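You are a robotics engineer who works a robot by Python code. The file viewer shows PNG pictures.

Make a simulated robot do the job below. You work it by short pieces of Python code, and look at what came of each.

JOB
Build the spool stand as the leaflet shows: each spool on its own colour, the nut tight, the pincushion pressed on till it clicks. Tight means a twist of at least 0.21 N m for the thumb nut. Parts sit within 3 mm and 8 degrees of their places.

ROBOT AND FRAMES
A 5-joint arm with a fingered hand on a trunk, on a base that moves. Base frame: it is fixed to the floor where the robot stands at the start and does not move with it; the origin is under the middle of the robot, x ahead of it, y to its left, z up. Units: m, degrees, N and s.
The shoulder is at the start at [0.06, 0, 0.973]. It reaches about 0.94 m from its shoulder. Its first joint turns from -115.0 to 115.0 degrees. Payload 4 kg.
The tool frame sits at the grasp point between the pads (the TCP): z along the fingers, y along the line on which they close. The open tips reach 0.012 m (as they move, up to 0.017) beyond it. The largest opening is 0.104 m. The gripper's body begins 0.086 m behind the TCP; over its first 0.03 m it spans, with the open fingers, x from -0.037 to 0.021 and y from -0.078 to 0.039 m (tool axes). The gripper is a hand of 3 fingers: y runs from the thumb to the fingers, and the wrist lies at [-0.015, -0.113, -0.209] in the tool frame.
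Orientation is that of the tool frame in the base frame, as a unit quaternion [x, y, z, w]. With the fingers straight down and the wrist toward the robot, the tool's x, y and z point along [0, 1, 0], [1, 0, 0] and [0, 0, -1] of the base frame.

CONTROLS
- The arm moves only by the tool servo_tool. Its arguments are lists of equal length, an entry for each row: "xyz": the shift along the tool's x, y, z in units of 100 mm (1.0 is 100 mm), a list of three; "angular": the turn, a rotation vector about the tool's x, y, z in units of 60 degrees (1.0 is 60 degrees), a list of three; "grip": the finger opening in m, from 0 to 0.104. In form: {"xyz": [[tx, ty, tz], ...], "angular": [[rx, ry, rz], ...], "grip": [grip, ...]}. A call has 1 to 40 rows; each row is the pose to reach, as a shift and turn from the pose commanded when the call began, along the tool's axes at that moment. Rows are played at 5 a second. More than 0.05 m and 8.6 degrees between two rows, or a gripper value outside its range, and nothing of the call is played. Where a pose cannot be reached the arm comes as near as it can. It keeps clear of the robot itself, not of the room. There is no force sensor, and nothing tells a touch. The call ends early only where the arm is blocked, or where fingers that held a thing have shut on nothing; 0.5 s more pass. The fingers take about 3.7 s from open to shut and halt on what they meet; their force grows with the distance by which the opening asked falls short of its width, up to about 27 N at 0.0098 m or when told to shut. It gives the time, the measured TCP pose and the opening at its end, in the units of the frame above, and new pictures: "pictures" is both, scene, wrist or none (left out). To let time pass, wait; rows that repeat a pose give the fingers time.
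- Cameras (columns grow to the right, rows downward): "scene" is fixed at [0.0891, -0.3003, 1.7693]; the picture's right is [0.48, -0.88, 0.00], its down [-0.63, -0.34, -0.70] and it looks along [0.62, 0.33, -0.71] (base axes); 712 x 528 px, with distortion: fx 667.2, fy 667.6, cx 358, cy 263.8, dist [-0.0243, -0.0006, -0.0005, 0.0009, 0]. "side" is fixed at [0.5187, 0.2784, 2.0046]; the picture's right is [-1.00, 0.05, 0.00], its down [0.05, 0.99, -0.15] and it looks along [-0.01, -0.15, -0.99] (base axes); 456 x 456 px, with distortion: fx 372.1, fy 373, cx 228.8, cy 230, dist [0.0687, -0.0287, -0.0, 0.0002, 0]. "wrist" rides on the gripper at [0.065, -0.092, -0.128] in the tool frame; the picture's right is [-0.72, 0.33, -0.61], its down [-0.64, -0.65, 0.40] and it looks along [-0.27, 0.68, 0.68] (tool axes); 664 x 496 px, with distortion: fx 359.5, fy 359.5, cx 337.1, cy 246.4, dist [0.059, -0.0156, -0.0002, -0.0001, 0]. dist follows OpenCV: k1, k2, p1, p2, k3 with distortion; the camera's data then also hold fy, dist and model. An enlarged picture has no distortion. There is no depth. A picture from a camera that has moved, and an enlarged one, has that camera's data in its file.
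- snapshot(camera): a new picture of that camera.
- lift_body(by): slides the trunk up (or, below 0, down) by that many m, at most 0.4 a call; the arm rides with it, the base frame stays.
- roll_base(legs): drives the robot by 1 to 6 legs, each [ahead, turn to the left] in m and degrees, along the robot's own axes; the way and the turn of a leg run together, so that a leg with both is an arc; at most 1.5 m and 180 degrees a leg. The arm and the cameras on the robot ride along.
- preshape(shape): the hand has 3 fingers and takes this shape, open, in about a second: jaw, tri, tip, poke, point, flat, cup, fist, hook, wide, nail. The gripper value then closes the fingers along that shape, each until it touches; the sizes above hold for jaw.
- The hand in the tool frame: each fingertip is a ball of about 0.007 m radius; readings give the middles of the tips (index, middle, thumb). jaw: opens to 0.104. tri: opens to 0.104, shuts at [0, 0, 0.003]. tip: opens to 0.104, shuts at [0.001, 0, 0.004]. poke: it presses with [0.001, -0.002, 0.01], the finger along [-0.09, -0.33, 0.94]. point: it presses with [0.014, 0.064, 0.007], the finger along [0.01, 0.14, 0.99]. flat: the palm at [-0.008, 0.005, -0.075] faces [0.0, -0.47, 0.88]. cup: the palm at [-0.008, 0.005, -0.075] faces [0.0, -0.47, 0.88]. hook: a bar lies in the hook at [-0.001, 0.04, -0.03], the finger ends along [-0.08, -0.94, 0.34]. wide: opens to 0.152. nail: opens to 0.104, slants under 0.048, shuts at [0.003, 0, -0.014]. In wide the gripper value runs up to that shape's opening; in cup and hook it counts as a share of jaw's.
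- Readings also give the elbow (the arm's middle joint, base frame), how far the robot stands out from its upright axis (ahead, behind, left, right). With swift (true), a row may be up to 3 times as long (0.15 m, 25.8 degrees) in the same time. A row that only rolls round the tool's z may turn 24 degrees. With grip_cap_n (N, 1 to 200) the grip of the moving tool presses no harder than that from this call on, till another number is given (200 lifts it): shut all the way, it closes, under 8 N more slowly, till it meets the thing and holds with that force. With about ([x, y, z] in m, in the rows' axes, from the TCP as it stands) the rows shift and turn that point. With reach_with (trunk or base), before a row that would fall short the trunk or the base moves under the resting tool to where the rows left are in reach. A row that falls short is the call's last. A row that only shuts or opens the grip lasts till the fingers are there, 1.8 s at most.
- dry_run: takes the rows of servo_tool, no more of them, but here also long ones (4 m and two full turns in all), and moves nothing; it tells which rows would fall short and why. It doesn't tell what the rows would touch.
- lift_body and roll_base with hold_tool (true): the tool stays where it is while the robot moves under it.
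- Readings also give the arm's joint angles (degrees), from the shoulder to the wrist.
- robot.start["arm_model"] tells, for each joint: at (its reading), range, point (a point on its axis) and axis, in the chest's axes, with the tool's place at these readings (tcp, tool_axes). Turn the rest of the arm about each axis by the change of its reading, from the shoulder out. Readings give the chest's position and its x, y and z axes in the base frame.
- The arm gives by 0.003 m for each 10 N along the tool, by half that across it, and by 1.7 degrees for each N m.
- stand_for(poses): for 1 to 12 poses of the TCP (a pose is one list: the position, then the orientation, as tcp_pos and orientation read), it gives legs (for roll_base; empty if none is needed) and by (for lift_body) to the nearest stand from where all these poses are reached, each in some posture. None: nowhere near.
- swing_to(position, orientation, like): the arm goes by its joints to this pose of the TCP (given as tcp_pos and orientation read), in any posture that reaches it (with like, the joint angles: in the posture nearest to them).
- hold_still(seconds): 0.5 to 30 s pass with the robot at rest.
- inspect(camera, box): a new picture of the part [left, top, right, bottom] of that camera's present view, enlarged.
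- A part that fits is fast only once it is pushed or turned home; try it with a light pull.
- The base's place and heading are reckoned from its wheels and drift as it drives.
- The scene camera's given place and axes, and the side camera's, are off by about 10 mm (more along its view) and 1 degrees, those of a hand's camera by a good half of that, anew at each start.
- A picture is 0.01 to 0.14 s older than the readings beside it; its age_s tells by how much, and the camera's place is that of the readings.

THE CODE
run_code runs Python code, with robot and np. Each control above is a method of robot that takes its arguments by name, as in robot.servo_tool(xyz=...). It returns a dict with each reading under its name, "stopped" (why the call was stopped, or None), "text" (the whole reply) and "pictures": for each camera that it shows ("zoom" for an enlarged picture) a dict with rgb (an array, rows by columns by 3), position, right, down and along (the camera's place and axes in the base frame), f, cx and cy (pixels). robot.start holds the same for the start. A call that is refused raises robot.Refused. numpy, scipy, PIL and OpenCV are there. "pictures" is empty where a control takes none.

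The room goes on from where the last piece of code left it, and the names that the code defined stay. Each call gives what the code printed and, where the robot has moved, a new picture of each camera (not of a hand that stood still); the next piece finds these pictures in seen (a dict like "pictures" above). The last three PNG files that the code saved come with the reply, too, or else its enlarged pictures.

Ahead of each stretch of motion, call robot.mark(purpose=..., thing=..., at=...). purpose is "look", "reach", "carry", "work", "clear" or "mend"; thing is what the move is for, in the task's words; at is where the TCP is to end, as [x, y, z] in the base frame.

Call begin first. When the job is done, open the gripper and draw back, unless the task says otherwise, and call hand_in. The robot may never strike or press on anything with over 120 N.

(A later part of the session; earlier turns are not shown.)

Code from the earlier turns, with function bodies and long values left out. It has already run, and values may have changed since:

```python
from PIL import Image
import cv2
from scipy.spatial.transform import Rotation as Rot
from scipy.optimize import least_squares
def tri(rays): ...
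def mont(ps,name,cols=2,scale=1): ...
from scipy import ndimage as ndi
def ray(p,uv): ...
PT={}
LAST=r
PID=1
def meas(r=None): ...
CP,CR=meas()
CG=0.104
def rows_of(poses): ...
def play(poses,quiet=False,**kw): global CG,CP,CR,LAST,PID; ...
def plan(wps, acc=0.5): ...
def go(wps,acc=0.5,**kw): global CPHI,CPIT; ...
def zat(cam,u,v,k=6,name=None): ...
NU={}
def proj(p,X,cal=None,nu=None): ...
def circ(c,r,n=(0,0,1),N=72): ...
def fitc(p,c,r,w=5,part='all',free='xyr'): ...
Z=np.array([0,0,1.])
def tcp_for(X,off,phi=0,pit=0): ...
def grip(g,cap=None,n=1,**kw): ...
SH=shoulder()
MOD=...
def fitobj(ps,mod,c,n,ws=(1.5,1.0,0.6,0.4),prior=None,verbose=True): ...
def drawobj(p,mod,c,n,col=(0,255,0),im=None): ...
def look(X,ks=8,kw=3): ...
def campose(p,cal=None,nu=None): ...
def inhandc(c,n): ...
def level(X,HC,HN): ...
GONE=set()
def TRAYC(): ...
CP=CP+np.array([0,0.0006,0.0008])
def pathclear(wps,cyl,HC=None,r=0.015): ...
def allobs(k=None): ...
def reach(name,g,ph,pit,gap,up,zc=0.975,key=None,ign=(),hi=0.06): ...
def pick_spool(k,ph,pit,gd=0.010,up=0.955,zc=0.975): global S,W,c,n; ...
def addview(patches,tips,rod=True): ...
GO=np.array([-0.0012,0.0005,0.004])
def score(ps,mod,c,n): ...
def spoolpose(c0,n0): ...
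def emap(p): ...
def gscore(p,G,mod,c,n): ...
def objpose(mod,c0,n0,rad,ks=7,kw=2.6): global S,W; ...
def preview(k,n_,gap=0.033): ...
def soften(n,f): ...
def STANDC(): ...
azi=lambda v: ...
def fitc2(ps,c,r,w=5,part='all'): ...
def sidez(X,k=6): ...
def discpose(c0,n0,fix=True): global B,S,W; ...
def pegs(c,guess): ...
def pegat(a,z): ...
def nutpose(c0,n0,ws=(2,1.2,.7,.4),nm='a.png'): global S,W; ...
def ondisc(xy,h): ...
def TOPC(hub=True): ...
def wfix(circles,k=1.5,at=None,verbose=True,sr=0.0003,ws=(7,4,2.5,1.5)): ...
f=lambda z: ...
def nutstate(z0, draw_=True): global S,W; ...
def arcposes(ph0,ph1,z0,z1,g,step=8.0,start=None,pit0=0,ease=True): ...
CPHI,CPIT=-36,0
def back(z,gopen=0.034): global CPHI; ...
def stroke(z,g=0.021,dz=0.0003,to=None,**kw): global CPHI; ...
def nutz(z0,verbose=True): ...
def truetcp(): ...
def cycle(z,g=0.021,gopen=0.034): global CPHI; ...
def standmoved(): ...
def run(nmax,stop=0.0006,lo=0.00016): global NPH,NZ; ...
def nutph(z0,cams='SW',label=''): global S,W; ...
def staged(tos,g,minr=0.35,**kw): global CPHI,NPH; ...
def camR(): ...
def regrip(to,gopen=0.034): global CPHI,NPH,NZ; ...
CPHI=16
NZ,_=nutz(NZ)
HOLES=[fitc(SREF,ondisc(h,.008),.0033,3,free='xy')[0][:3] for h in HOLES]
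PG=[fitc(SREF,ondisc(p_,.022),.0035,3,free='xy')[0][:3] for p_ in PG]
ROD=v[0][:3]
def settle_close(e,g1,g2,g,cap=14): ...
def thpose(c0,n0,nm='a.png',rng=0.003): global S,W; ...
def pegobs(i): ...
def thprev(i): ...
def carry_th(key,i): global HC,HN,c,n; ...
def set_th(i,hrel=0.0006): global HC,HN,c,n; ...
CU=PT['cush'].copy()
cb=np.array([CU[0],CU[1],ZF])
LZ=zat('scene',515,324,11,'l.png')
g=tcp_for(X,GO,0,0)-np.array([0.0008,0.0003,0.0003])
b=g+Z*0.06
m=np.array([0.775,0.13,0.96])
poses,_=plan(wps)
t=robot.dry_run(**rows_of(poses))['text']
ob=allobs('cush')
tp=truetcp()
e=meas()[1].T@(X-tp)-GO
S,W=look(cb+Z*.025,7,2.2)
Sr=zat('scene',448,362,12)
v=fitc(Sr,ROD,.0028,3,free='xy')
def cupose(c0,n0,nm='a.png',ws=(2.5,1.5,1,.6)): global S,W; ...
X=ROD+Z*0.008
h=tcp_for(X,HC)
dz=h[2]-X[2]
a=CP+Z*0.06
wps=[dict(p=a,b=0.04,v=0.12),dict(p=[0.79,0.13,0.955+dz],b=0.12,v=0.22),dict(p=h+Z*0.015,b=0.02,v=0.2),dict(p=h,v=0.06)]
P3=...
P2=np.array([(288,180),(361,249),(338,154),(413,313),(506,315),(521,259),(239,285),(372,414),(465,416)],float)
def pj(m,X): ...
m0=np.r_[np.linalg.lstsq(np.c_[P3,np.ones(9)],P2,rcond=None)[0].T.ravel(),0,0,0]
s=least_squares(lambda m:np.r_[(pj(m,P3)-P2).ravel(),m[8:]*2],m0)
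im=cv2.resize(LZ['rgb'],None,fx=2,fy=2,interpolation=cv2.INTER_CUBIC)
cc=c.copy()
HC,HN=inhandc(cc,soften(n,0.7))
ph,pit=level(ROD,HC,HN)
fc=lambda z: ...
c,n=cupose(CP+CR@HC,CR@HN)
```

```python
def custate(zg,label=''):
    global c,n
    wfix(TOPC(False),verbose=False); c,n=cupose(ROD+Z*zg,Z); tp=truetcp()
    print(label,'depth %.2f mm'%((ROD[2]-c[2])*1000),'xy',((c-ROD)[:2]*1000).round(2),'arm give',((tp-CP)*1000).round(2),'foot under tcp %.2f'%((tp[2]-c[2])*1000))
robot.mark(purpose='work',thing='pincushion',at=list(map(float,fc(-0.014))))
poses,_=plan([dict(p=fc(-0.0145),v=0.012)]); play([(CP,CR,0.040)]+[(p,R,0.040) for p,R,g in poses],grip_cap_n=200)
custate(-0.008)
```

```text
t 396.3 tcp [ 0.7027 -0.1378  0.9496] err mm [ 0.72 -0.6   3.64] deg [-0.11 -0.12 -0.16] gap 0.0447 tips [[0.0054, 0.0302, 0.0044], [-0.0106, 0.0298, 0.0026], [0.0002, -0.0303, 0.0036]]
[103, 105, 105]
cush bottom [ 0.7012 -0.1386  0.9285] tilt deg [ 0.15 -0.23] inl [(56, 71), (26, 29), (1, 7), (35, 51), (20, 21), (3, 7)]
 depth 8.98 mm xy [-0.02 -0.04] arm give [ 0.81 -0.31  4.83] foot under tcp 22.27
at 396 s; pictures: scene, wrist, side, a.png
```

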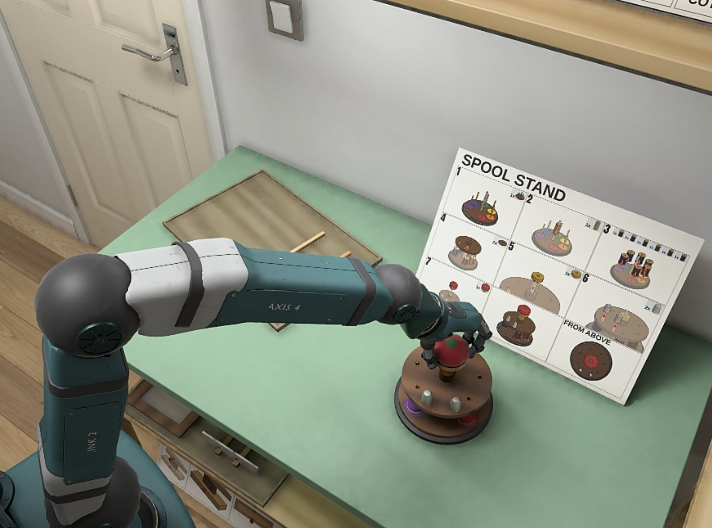

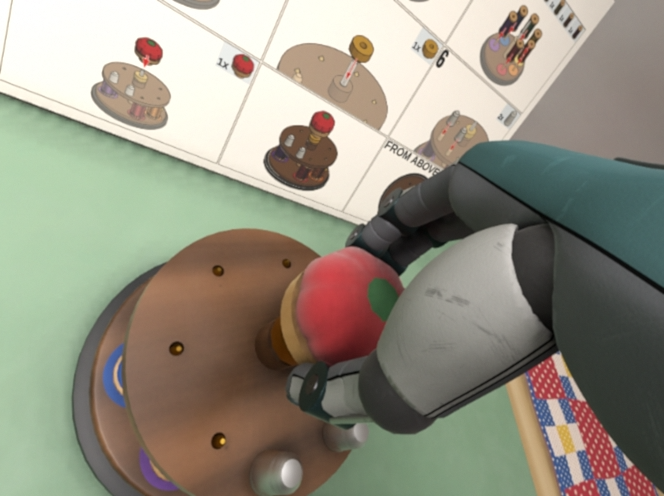

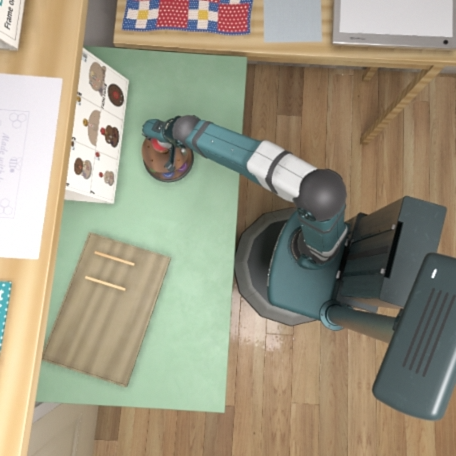

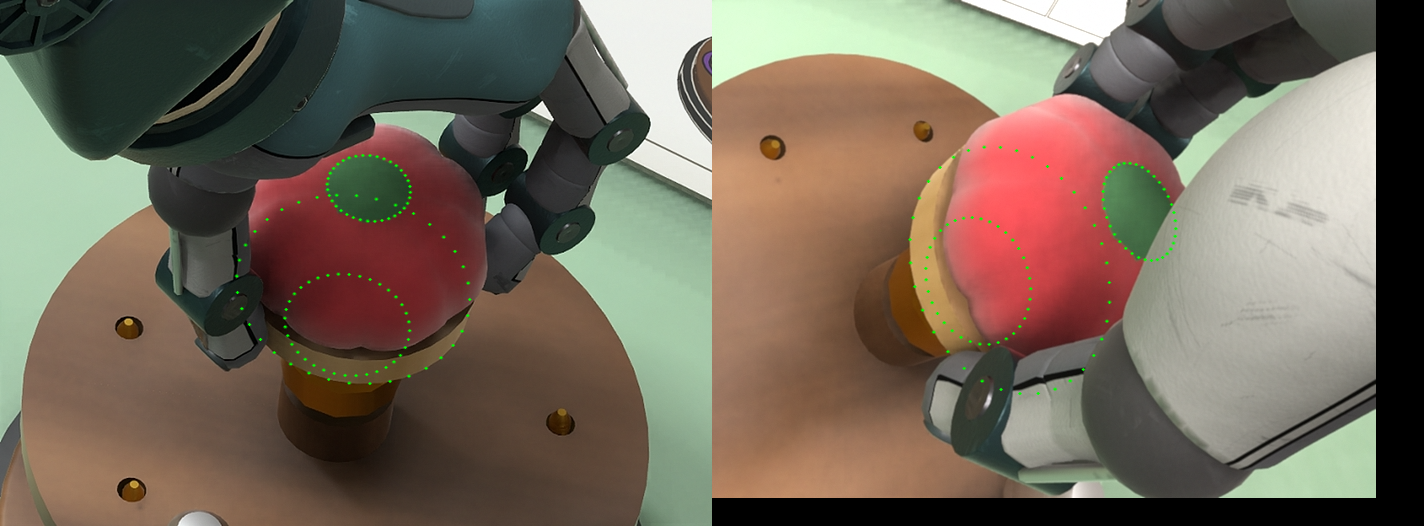

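```python
print(CP,CG,CPHI,CPIT)
print(fc(-0.0145),fc(-0.019))
custate(-0.009)
```

```text
[ 0.702  -0.1372  0.946 ] 0.04 1.465856669256697 0.2911375468632776
[ 0.702  -0.1372  0.946 ] [ 0.702  -0.1372  0.9415]
[100, 100, 99]
cush bottom [ 0.7013 -0.1387  0.9286] tilt deg [-0.04 -0.14] inl [(54, 71), (26, 27), (1, 7), (32, 49), (20, 21), (3, 7)]
 depth 8.93 mm xy [ 0.11 -0.09] arm give [ 0.8  -0.33  4.8 ] foot under tcp 22.20
at 396 s; pictures: a.png
```

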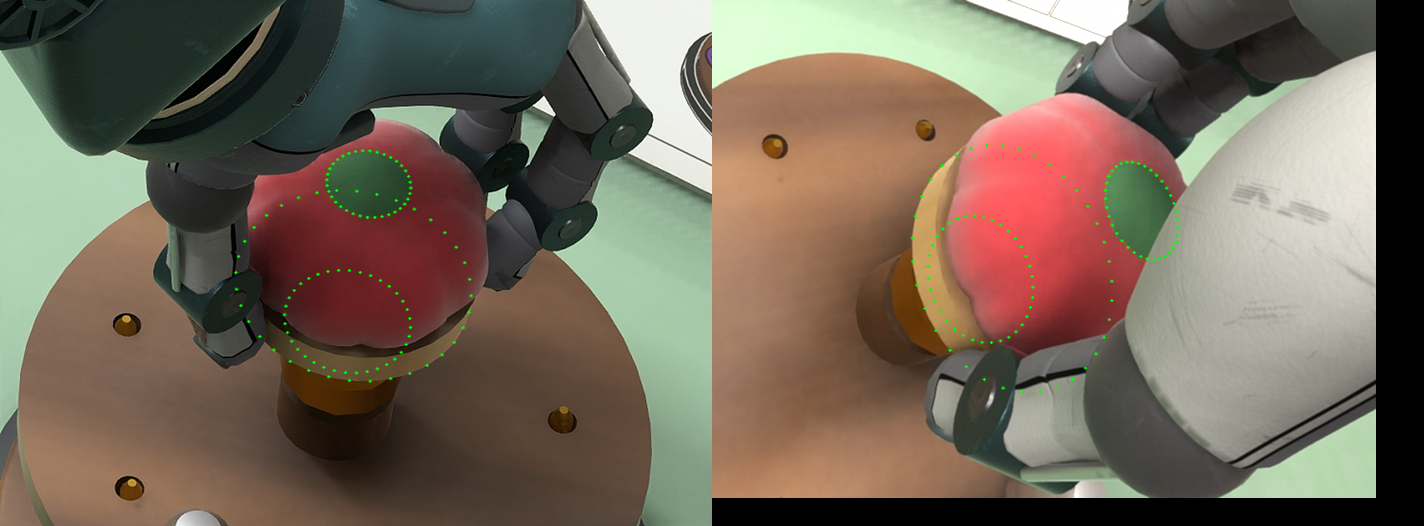

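```python
robot.mark(purpose='work',thing='pincushion',at=[float(x) for x in fc(-0.019)])
r=go([dict(p=fc(-0.019),v=0.012)])
custate(-0.0095)
```

```text
t 397.2 tcp [ 0.7026 -0.1376  0.9492] err mm [ 0.62 -0.4   7.74] deg [-0.36 -0.12 -0.  ] gap 0.0453 tips [[0.0054, 0.0302, 0.0044], [-0.0106, 0.0298, 0.0026], [0.0002, -0.0303, 0.0036]]
[100, 99, 99]
cush bottom [ 0.7012 -0.1387  0.9286] tilt deg [ 0.03 -0.19] inl [(54, 71), (25, 26), (1, 7), (33, 50), (21, 21), (5, 5)]
 depth 8.86 mm xy [-0.01 -0.08] arm give [ 0.71 -0.72  8.85] foot under tcp 21.67
at 397 s; pictures: scene, wrist, side, a.png
```

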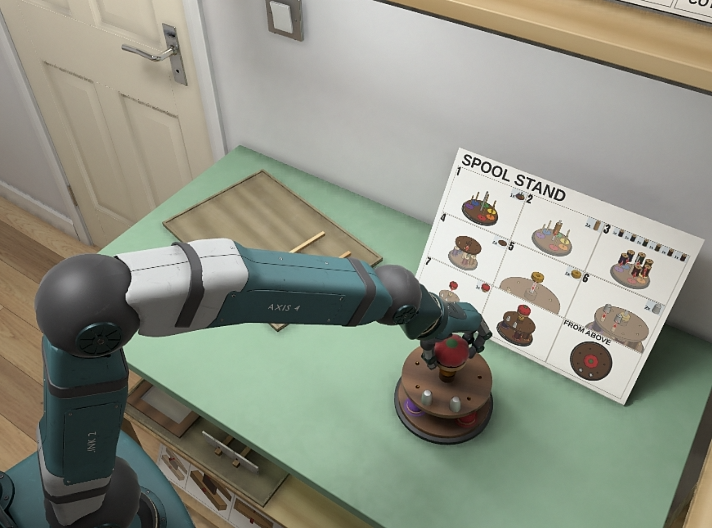

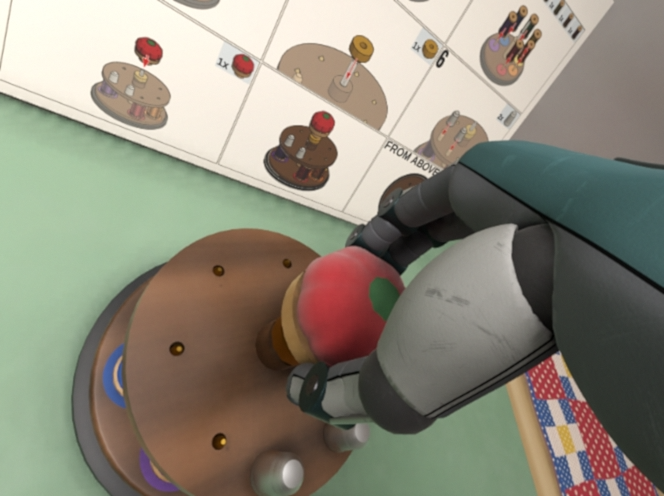

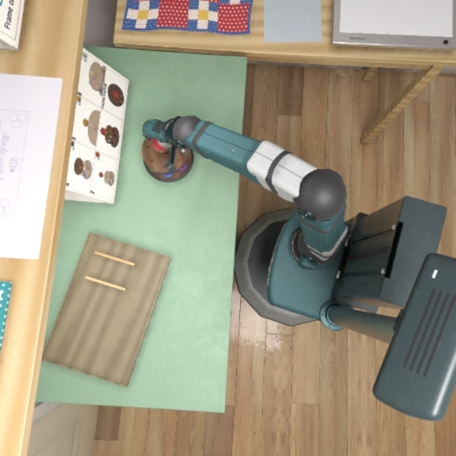

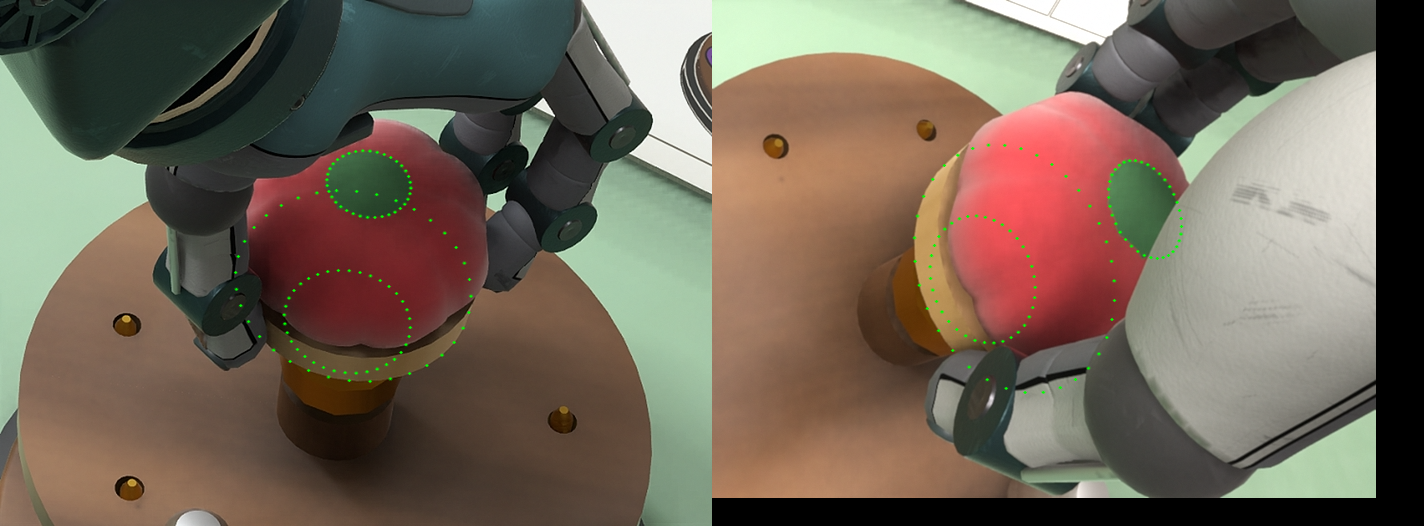

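```python
robot.mark(purpose='work',thing='pincushion',at=[float(x) for x in fc(-0.0225)])
r=go([dict(p=fc(-0.0225),v=0.012)])
custate(-0.0095)
```

```text
t 397.8 tcp [ 0.7015 -0.1382  0.9463] err mm [-0.48 -1.    8.34] deg [-0.36 -0.12 -0.  ] gap 0.0461 tips [[0.0053, 0.0285, 0.004], [-0.0104, 0.0291, 0.003], [0.0002, -0.0303, 0.0036]]
[104, 103, 103]
cush bottom [ 0.7013 -0.1387  0.9286] tilt deg [-0.04 -0.15] inl [(53, 71), (25, 26), (1, 7), (38, 57), (21, 23), (4, 6)]
 depth 8.90 mm xy [ 0.08 -0.12] arm give [ 0.84 -0.97 10.81] foot under tcp 20.18
at 398 s; pictures: scene, wrist, side, a.png
```

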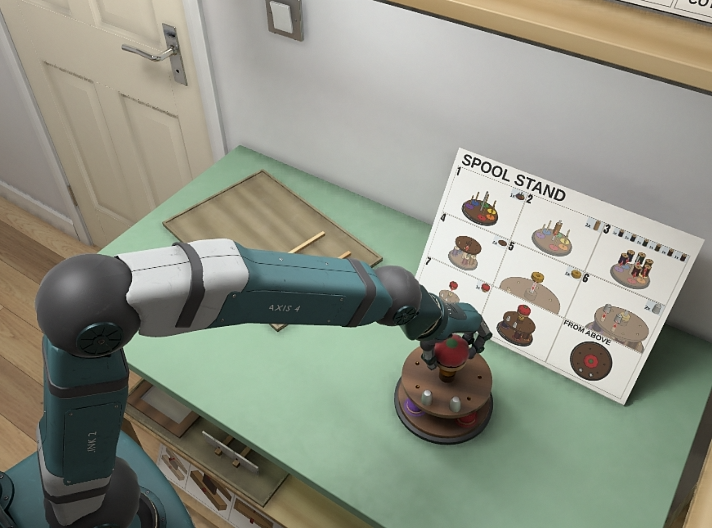

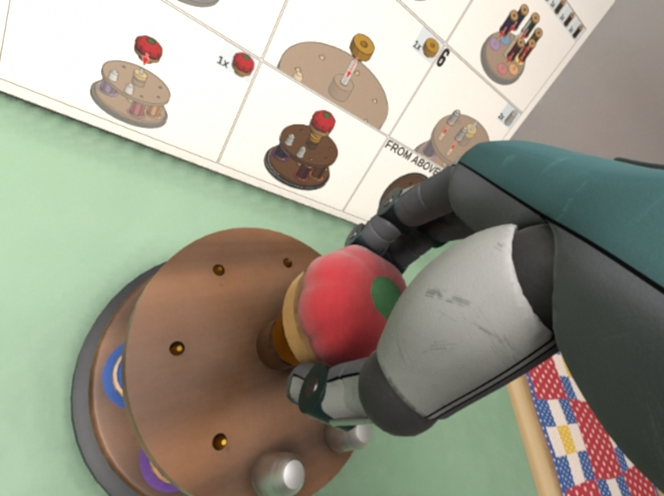

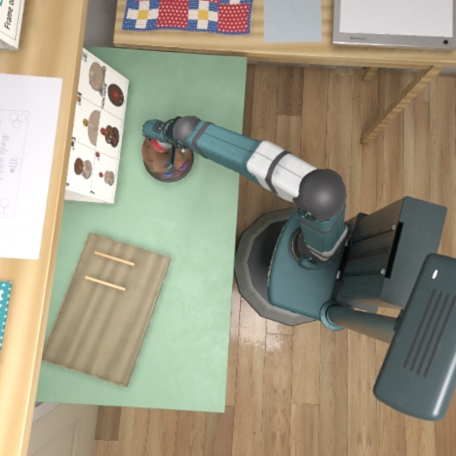

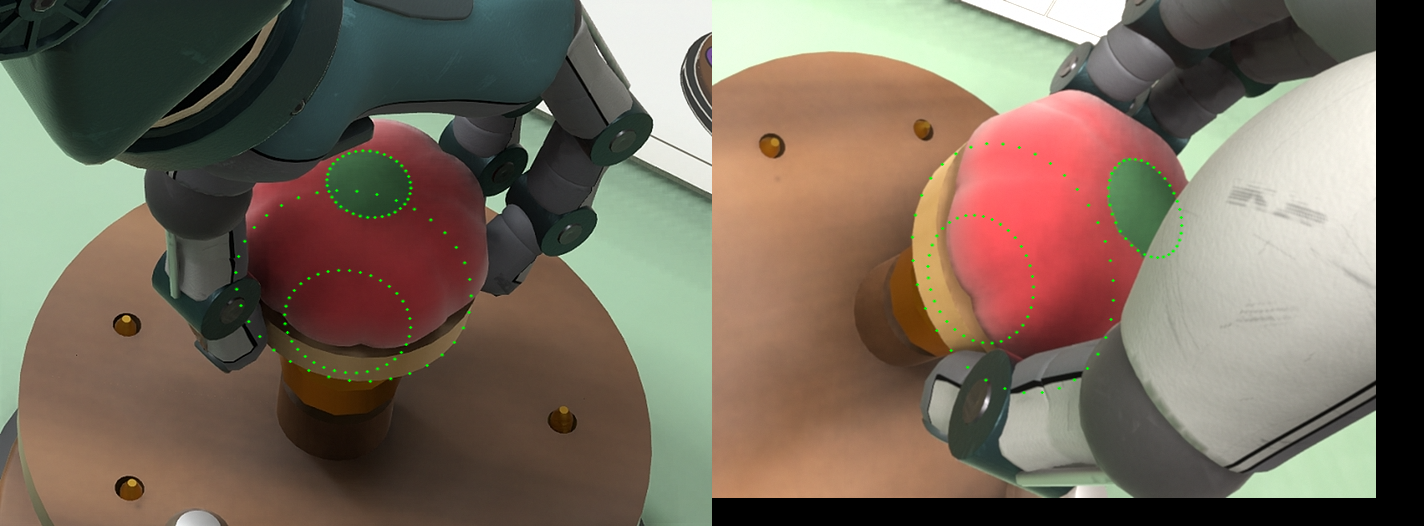

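```python
robot.mark(purpose='work',thing='pincushion',at=[float(x) for x in fc(-0.0098)])
r=go([dict(p=fc(-0.0098),v=0.02)])
custate(-0.009)
print(standmoved())
```

```text
t 399.0 tcp [ 0.7033 -0.1372  0.948 ] err mm [ 1.32  0.   -2.66] deg [ 0.25 -0.07 -0.06] gap 0.0451 tips [[0.0062, 0.0301, 0.0038], [-0.0126, 0.0297, 0.0032], [0.0002, -0.0303, 0.0036]]
[91, 92, 91]
cush bottom [ 0.7014 -0.1387  0.9287] tilt deg [-0.41  0.02] inl [(48, 71), (25, 28), (2, 7), (27, 51), (22, 23), (3, 8)]
 depth 8.83 mm xy [ 0.19 -0.16] arm give [ 0.43 -0.47 -0.96] foot under tcp 21.04
[[ 0.92 -0.16]
 [-0.61 -0.52]
 [-0.1   0.01]
 [-0.08 -0.05]]
at 399 s; pictures: scene, wrist, side, a.png
```

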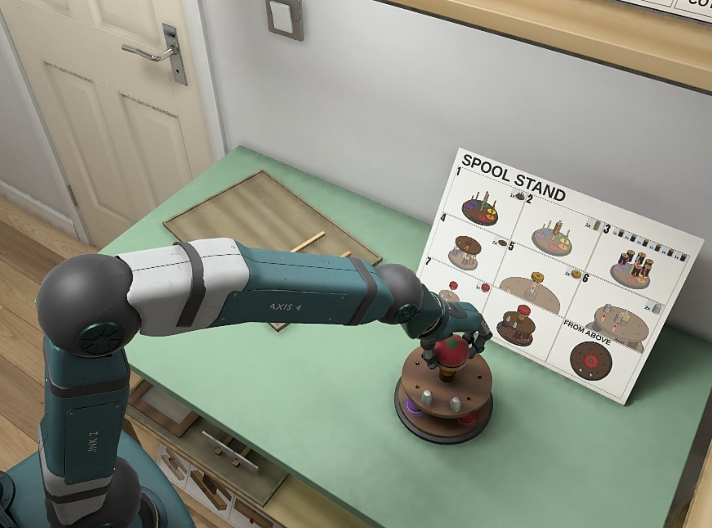

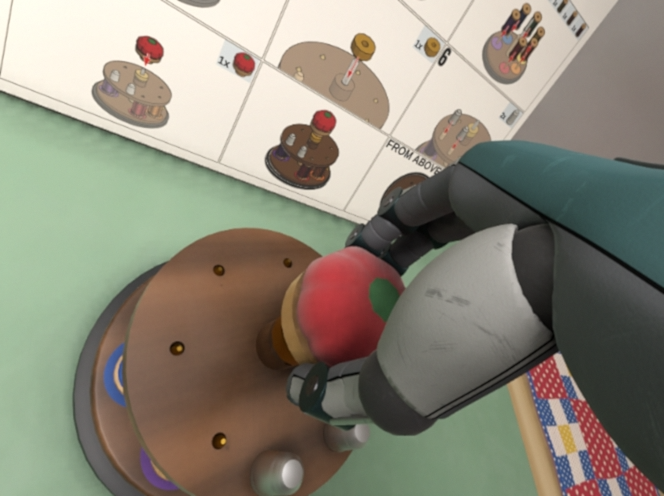

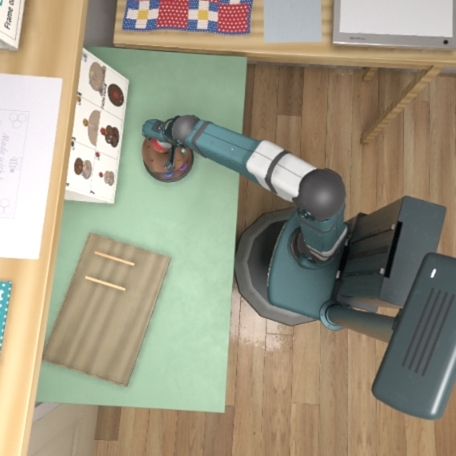

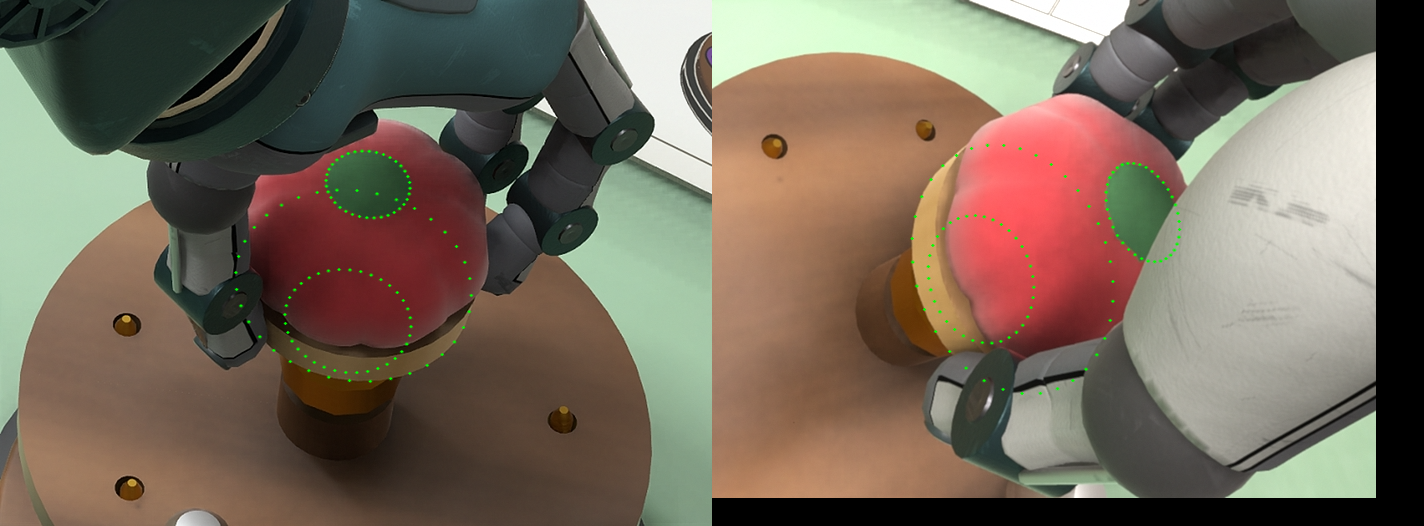

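```python
im0=robot.inspect(camera='scene',box=[384,335,504,425])['pictures']['zoom']['rgb'].copy()
robot.mark(purpose='work',thing='pincushion',at=[float(x) for x in fc(-0.0087)])
r=go([dict(p=fc(-0.0087),v=0.01)])
custate(-0.009)
print(standmoved())
im1=robot.inspect(camera='scene',box=[384,335,504,425])['pictures']['zoom']['rgb'].copy()
```

```text
t 399.7 tcp [ 0.7037 -0.1375  0.9501] err mm [ 1.72 -0.3  -1.66] deg [ 0.15 -0.12 -0.16] gap 0.0437 tips [[0.0062, 0.0301, 0.0038], [-0.0116, 0.0298, 0.0041], [-0.0004, -0.0316, 0.0027]]
[97, 96, 97]
cush bottom [ 0.7012 -0.1386  0.9286] tilt deg [ 0.1 -0.2] inl [(58, 71), (26, 29), (2, 7), (30, 48), (22, 22), (2, 5)]
 depth 8.90 mm xy [-0.05 -0.02] arm give [ 1.02 -0.2  -1.44] foot under tcp 21.73
[[ 1.5   0.11]
 [-1.16  0.41]
 [-0.11  0.01]
 [-0.08 -0.04]]
at 400 s; pictures: scene, wrist, side, a.png
```

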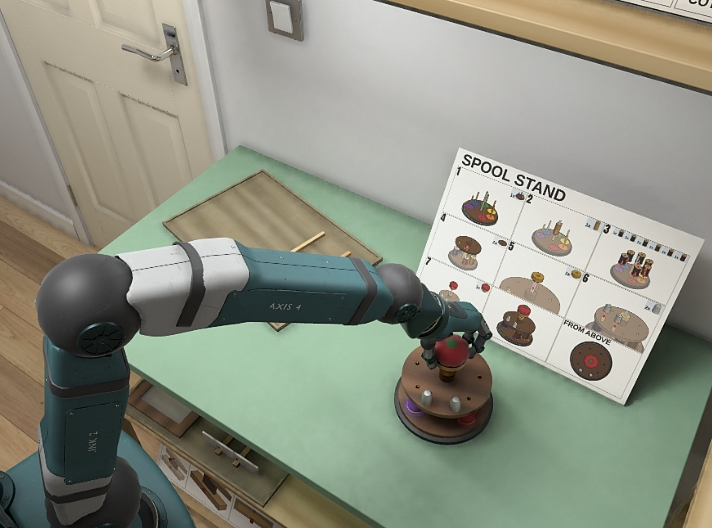

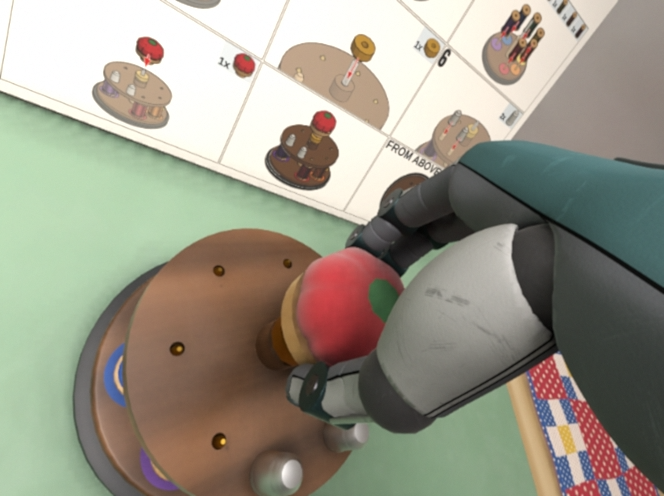

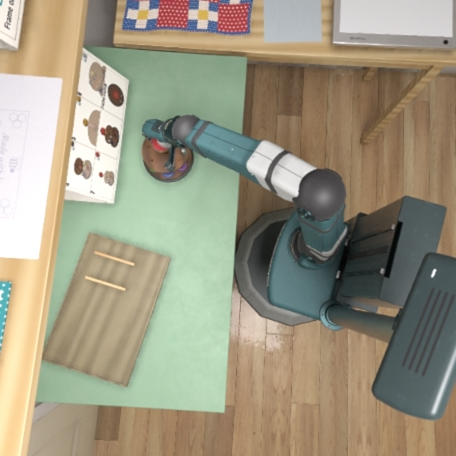

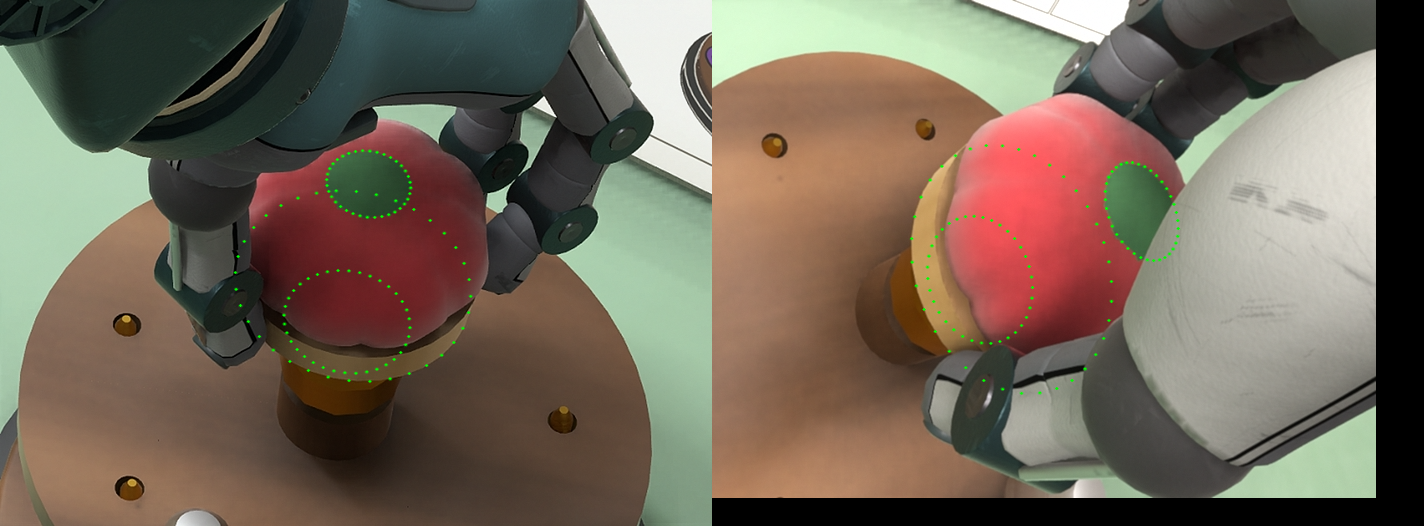

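```python
END=np.array([0.60,0.02,1.08])
robot.mark(purpose='clear',thing='pincushion',at=[float(x) for x in END])
r=grip(0.068)
print(r['text'][:600])
```

```text
t 400.6 tcp [ 0.7031 -0.1376  0.9528] err mm [ 1.12 -0.4   1.04] deg [ 0.15 -0.12 -0.06] gap 0.071 tips [[0.005, 0.0414, 0.0041], [-0.0119, 0.0413, 0.004], [-0.0005, -0.0433, 0.0028]]
clock: 400.6
tcp_pos: [0.7031, -0.1376, 0.9528]
orientation: [0.89, 0.455, -0.009, 0.006]
finger_gap: 0.071
shape: jaw
fingertips: [[0.005, 0.0414, 0.0041], [-0.0119, 0.0413, 0.004], [-0.0005, -0.0433, 0.0028]]
joint angles: [17.8, 9.5, 0.0, 109.7, 0.0, 23.6, -1.9]
elbow: [0.3438, 0.1182, 1.3019]
joints allow a turn about the tool's z of: [0.0, 0.0]
trunk travel left (down, up): [-0.486, 0.504]
robot x, y, heading: [0.2144, 0.1978, -19.6]
stands out: [0.64, 0.286, 0.326, 0.326]
chest position: [0.2131, 0.1943, 0.9735]
chest axes: [[0.9425, -0.3342, 0.0], [0.3342, 0.9425, -0.0001], [0.0, 0.0, 1
at 401 s; pictures: scene, wrist, side
```

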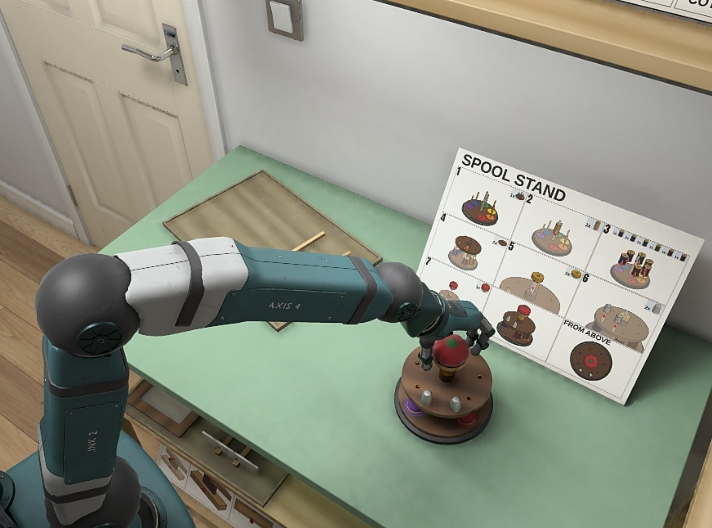

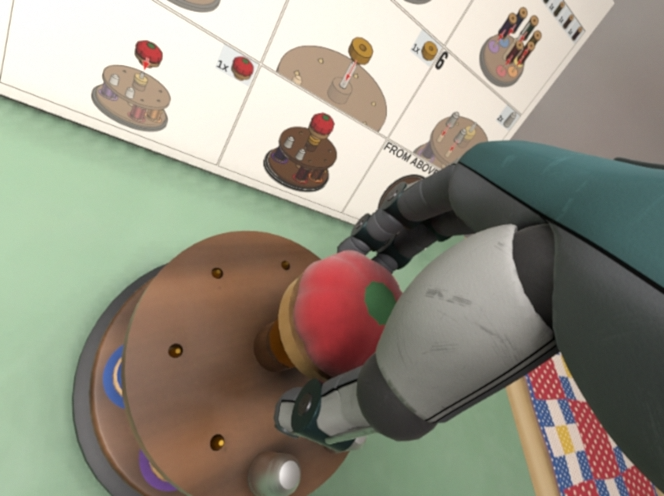

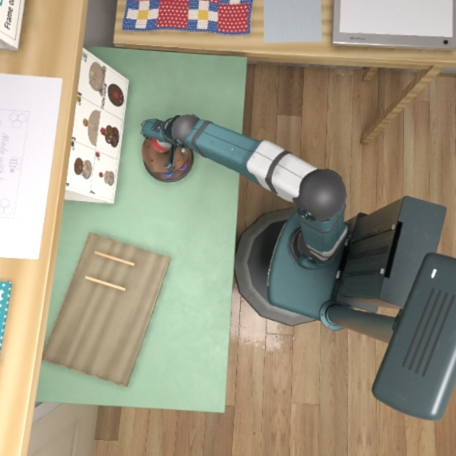

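```python
END=np.array([0.63,0.0,1.06])
wps=[dict(p=np.r_[CP[:2],1.05],v=0.15,b=0.04),dict(p=END,v=0.22)]
poses,_=plan(wps)
xyz=[list(map(float,CR.T@(p-CP)/0.1)) for p,R,g in poses]
ang=[list(map(float,np.degrees(Rot.from_matrix(CR.T@R).as_rotvec())/60)) for p,R,g in poses]
d=robot.dry_run(xyz=xyz,angular=ang,grip=[float(g) for p,R,g in poses])
print(d['text'][:600]); print([p.round(3) for p,_,_ in poses])
```

```text
every row is in reach
fingertips at the last pose, as now bent (base frame): [[0.67, -0.013, 1.056], [0.662, -0.03, 1.057], [0.593, 0.019, 1.057]]
[array([ 0.702, -0.137,  0.96 ]), array([ 0.702, -0.137,  0.984]), array([ 0.702, -0.137,  1.012]), array([ 0.698, -0.129,  1.04 ]), array([ 0.682, -0.099,  1.053]), array([ 0.664, -0.064,  1.055]), array([ 0.646, -0.03 ,  1.058]), array([ 0.634, -0.008,  1.059]), array([0.63, 0.  , 1.06])]
at 401 s; pictures: scene, wrist, side
```

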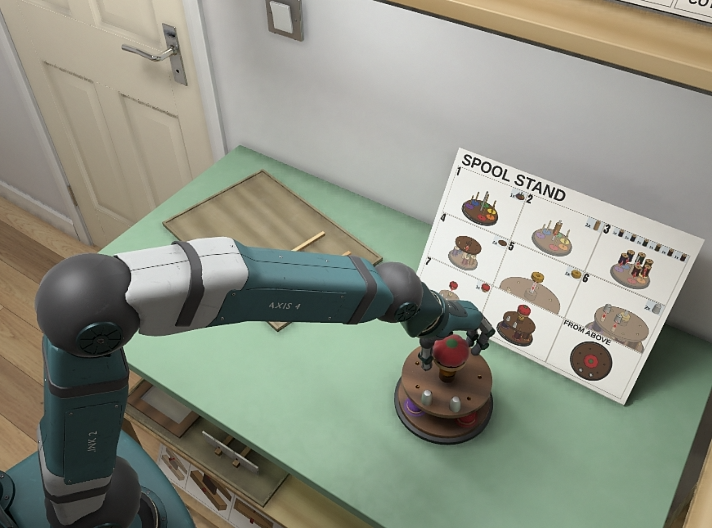

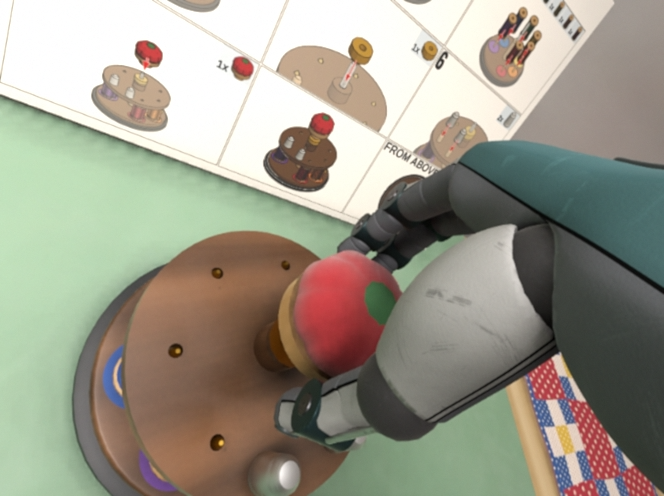

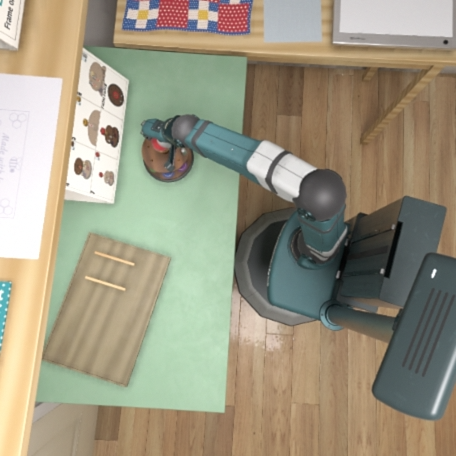

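```python
robot.mark(purpose='clear',thing='pincushion',at=[float(x) for x in END])
r=go(wps)
from PIL import Image
a=robot.inspect(camera='scene',box=[354,320,534,453])['pictures']['zoom']['rgb']
b=robot.inspect(camera='scene',box=[470,295,560,362])['pictures']['zoom']['rgb']
s=robot.inspect(camera='side',box=[125,112,205,192])['pictures']['zoom']['rgb']
Image.fromarray(np.hstack([a,b])).save('f1.png'); Image.fromarray(s).save('f2.png')
l=robot.inspect(camera='scene',box=[540,310,660,400])['pictures']['zoom']['rgb']; Image.fromarray(l).save('f3.png')
print(standmoved())
```

```text
t 402.9 tcp [0.6294 0.0003 1.0581] err mm [-0.6  0.3 -1.9] deg [0.13 0.07 0.08] gap 0.0711 tips [[0.005, 0.0414, 0.0041], [-0.0115, 0.0411, 0.0039], [0.0, -0.0422, 0.0031]]
[[ 0.92  0.76]
 [-0.91 -1.04]
 [ 0.02  0.03]
 [-0.01 -0.02]]
at 403 s; pictures: scene, wrist, side, f1.png, f2.png, f3.png
```

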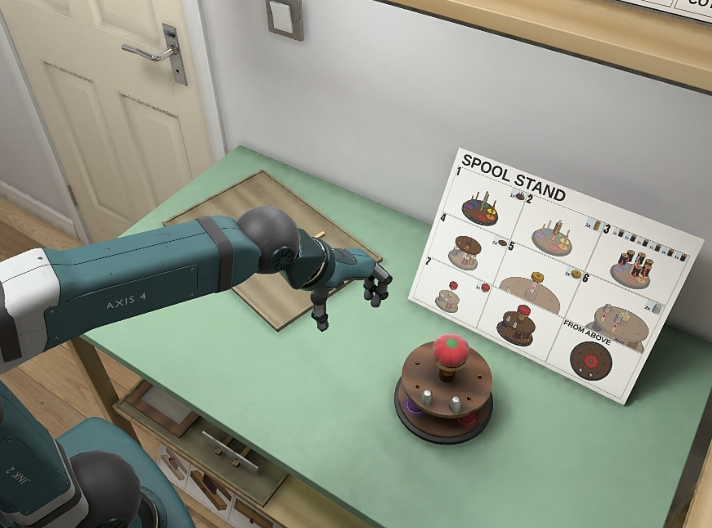

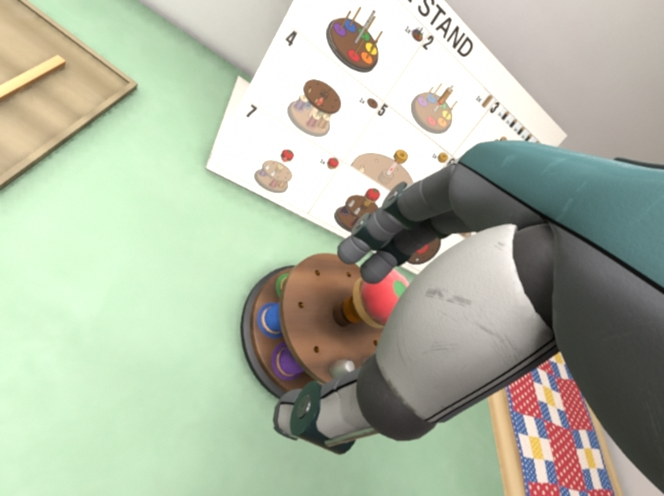

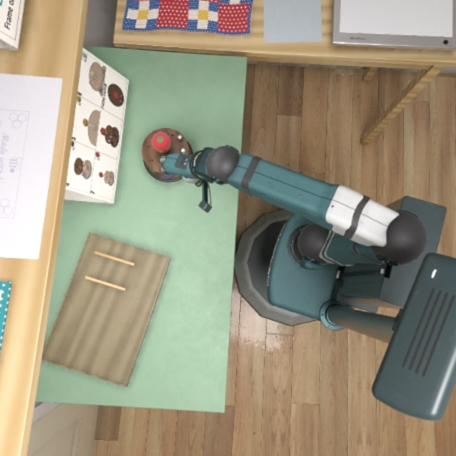

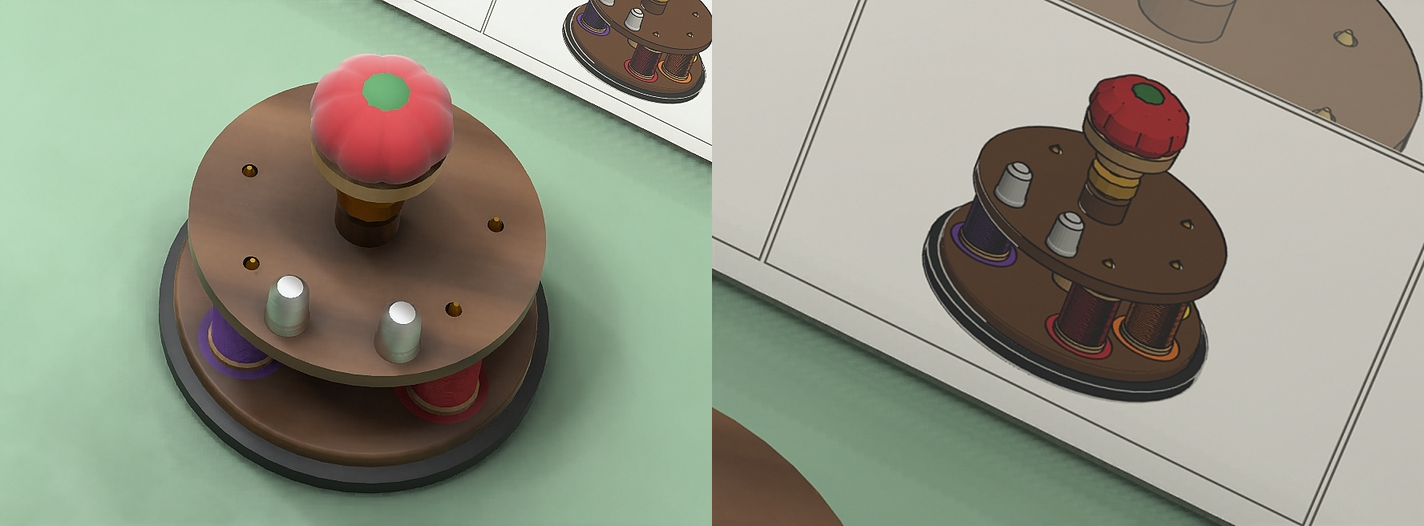

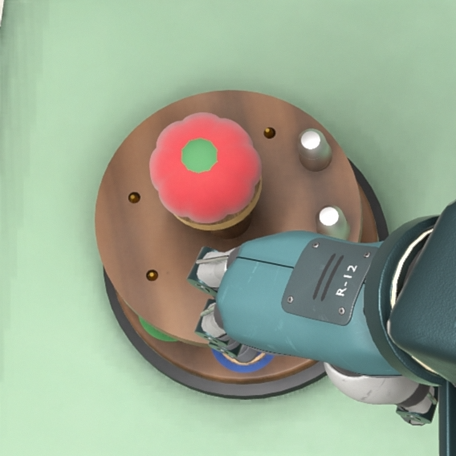

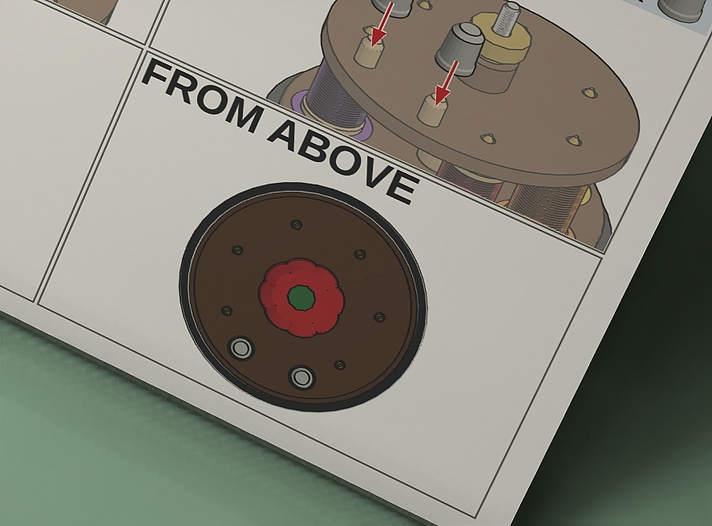

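```python
import cv2
im2=robot.inspect(camera='scene',box=[384,335,504,425])['pictures']['zoom']['rgb'].copy()
def leaf(im):
    f=im.astype(int); m=((f[...,1]-f[...,0])>15); m[130:]=0; m[:,:340]=0; m[:,480:]=0
    n_,lab,st,ce=cv2.connectedComponentsWithStats(m.astype(np.uint8)); k=1+np.argmax(st[1:,4]); return ce[k].round(2),st[k]
for im in (im0,im1,im2): print(leaf(im))
w=robot.inspect(camera='wrist',box=[230,240,430,390])['pictures']['zoom']['rgb']
Image.fromarray(w).save('g1.png')
Image.fromarray(np.hstack([im1,im2])).save('g2.png')
Image.fromarray(np.hstack([robot.start['pictures']['scene']['rgb'],robot.snapshot(camera='scene')['pictures']['scene']['rgb']])).save('g3.png')
```

```text
(array([400.47,  47.71]), array([ 366,   21,   70,   55, 2845], dtype=int32))
(array([400.46,  47.7 ]), array([ 366,   21,   70,   55, 2847], dtype=int32))
(array([400.55,  47.87]), array([ 366,   21,   70,   55, 2916], dtype=int32))
at 403 s; pictures: g1.png, g2.png, g3.png
```

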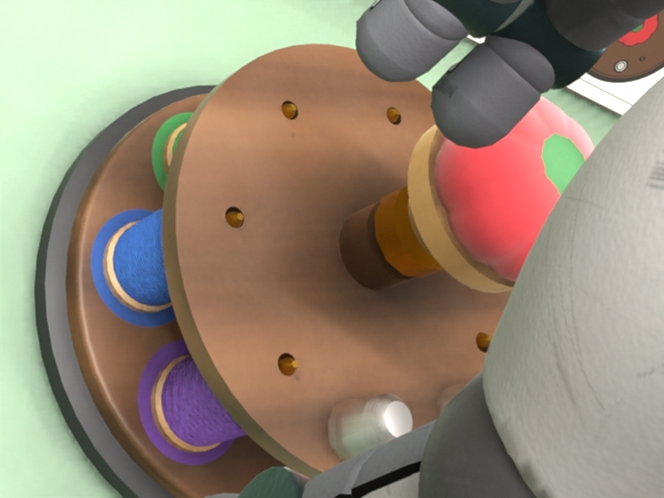

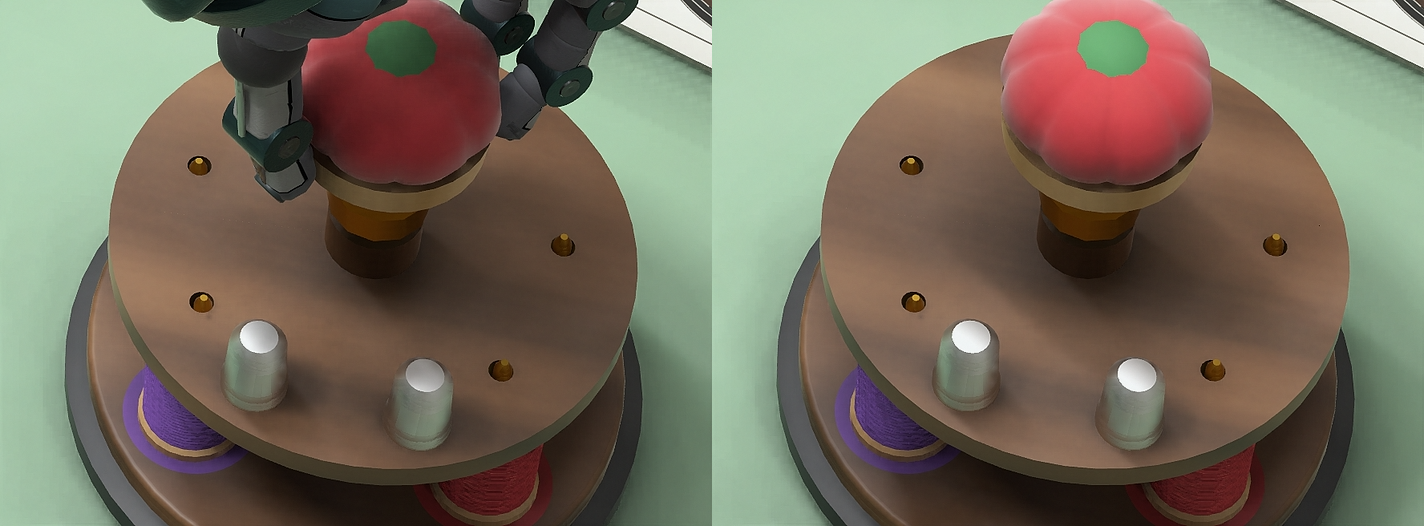

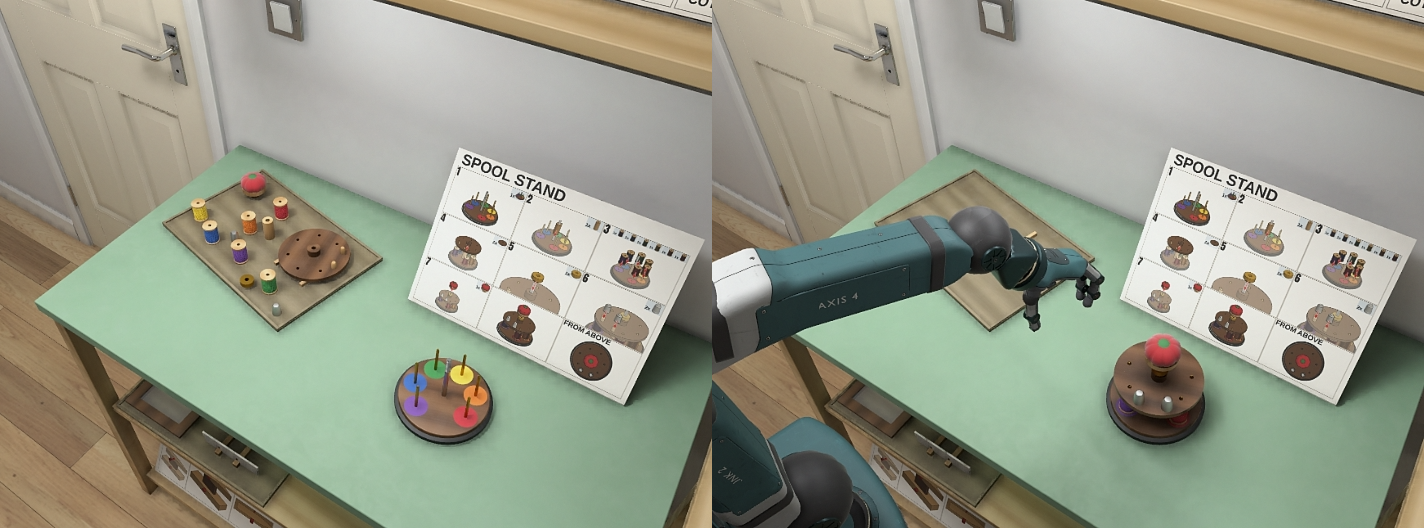

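Request:
hand_in()

```text
Handed in.
```

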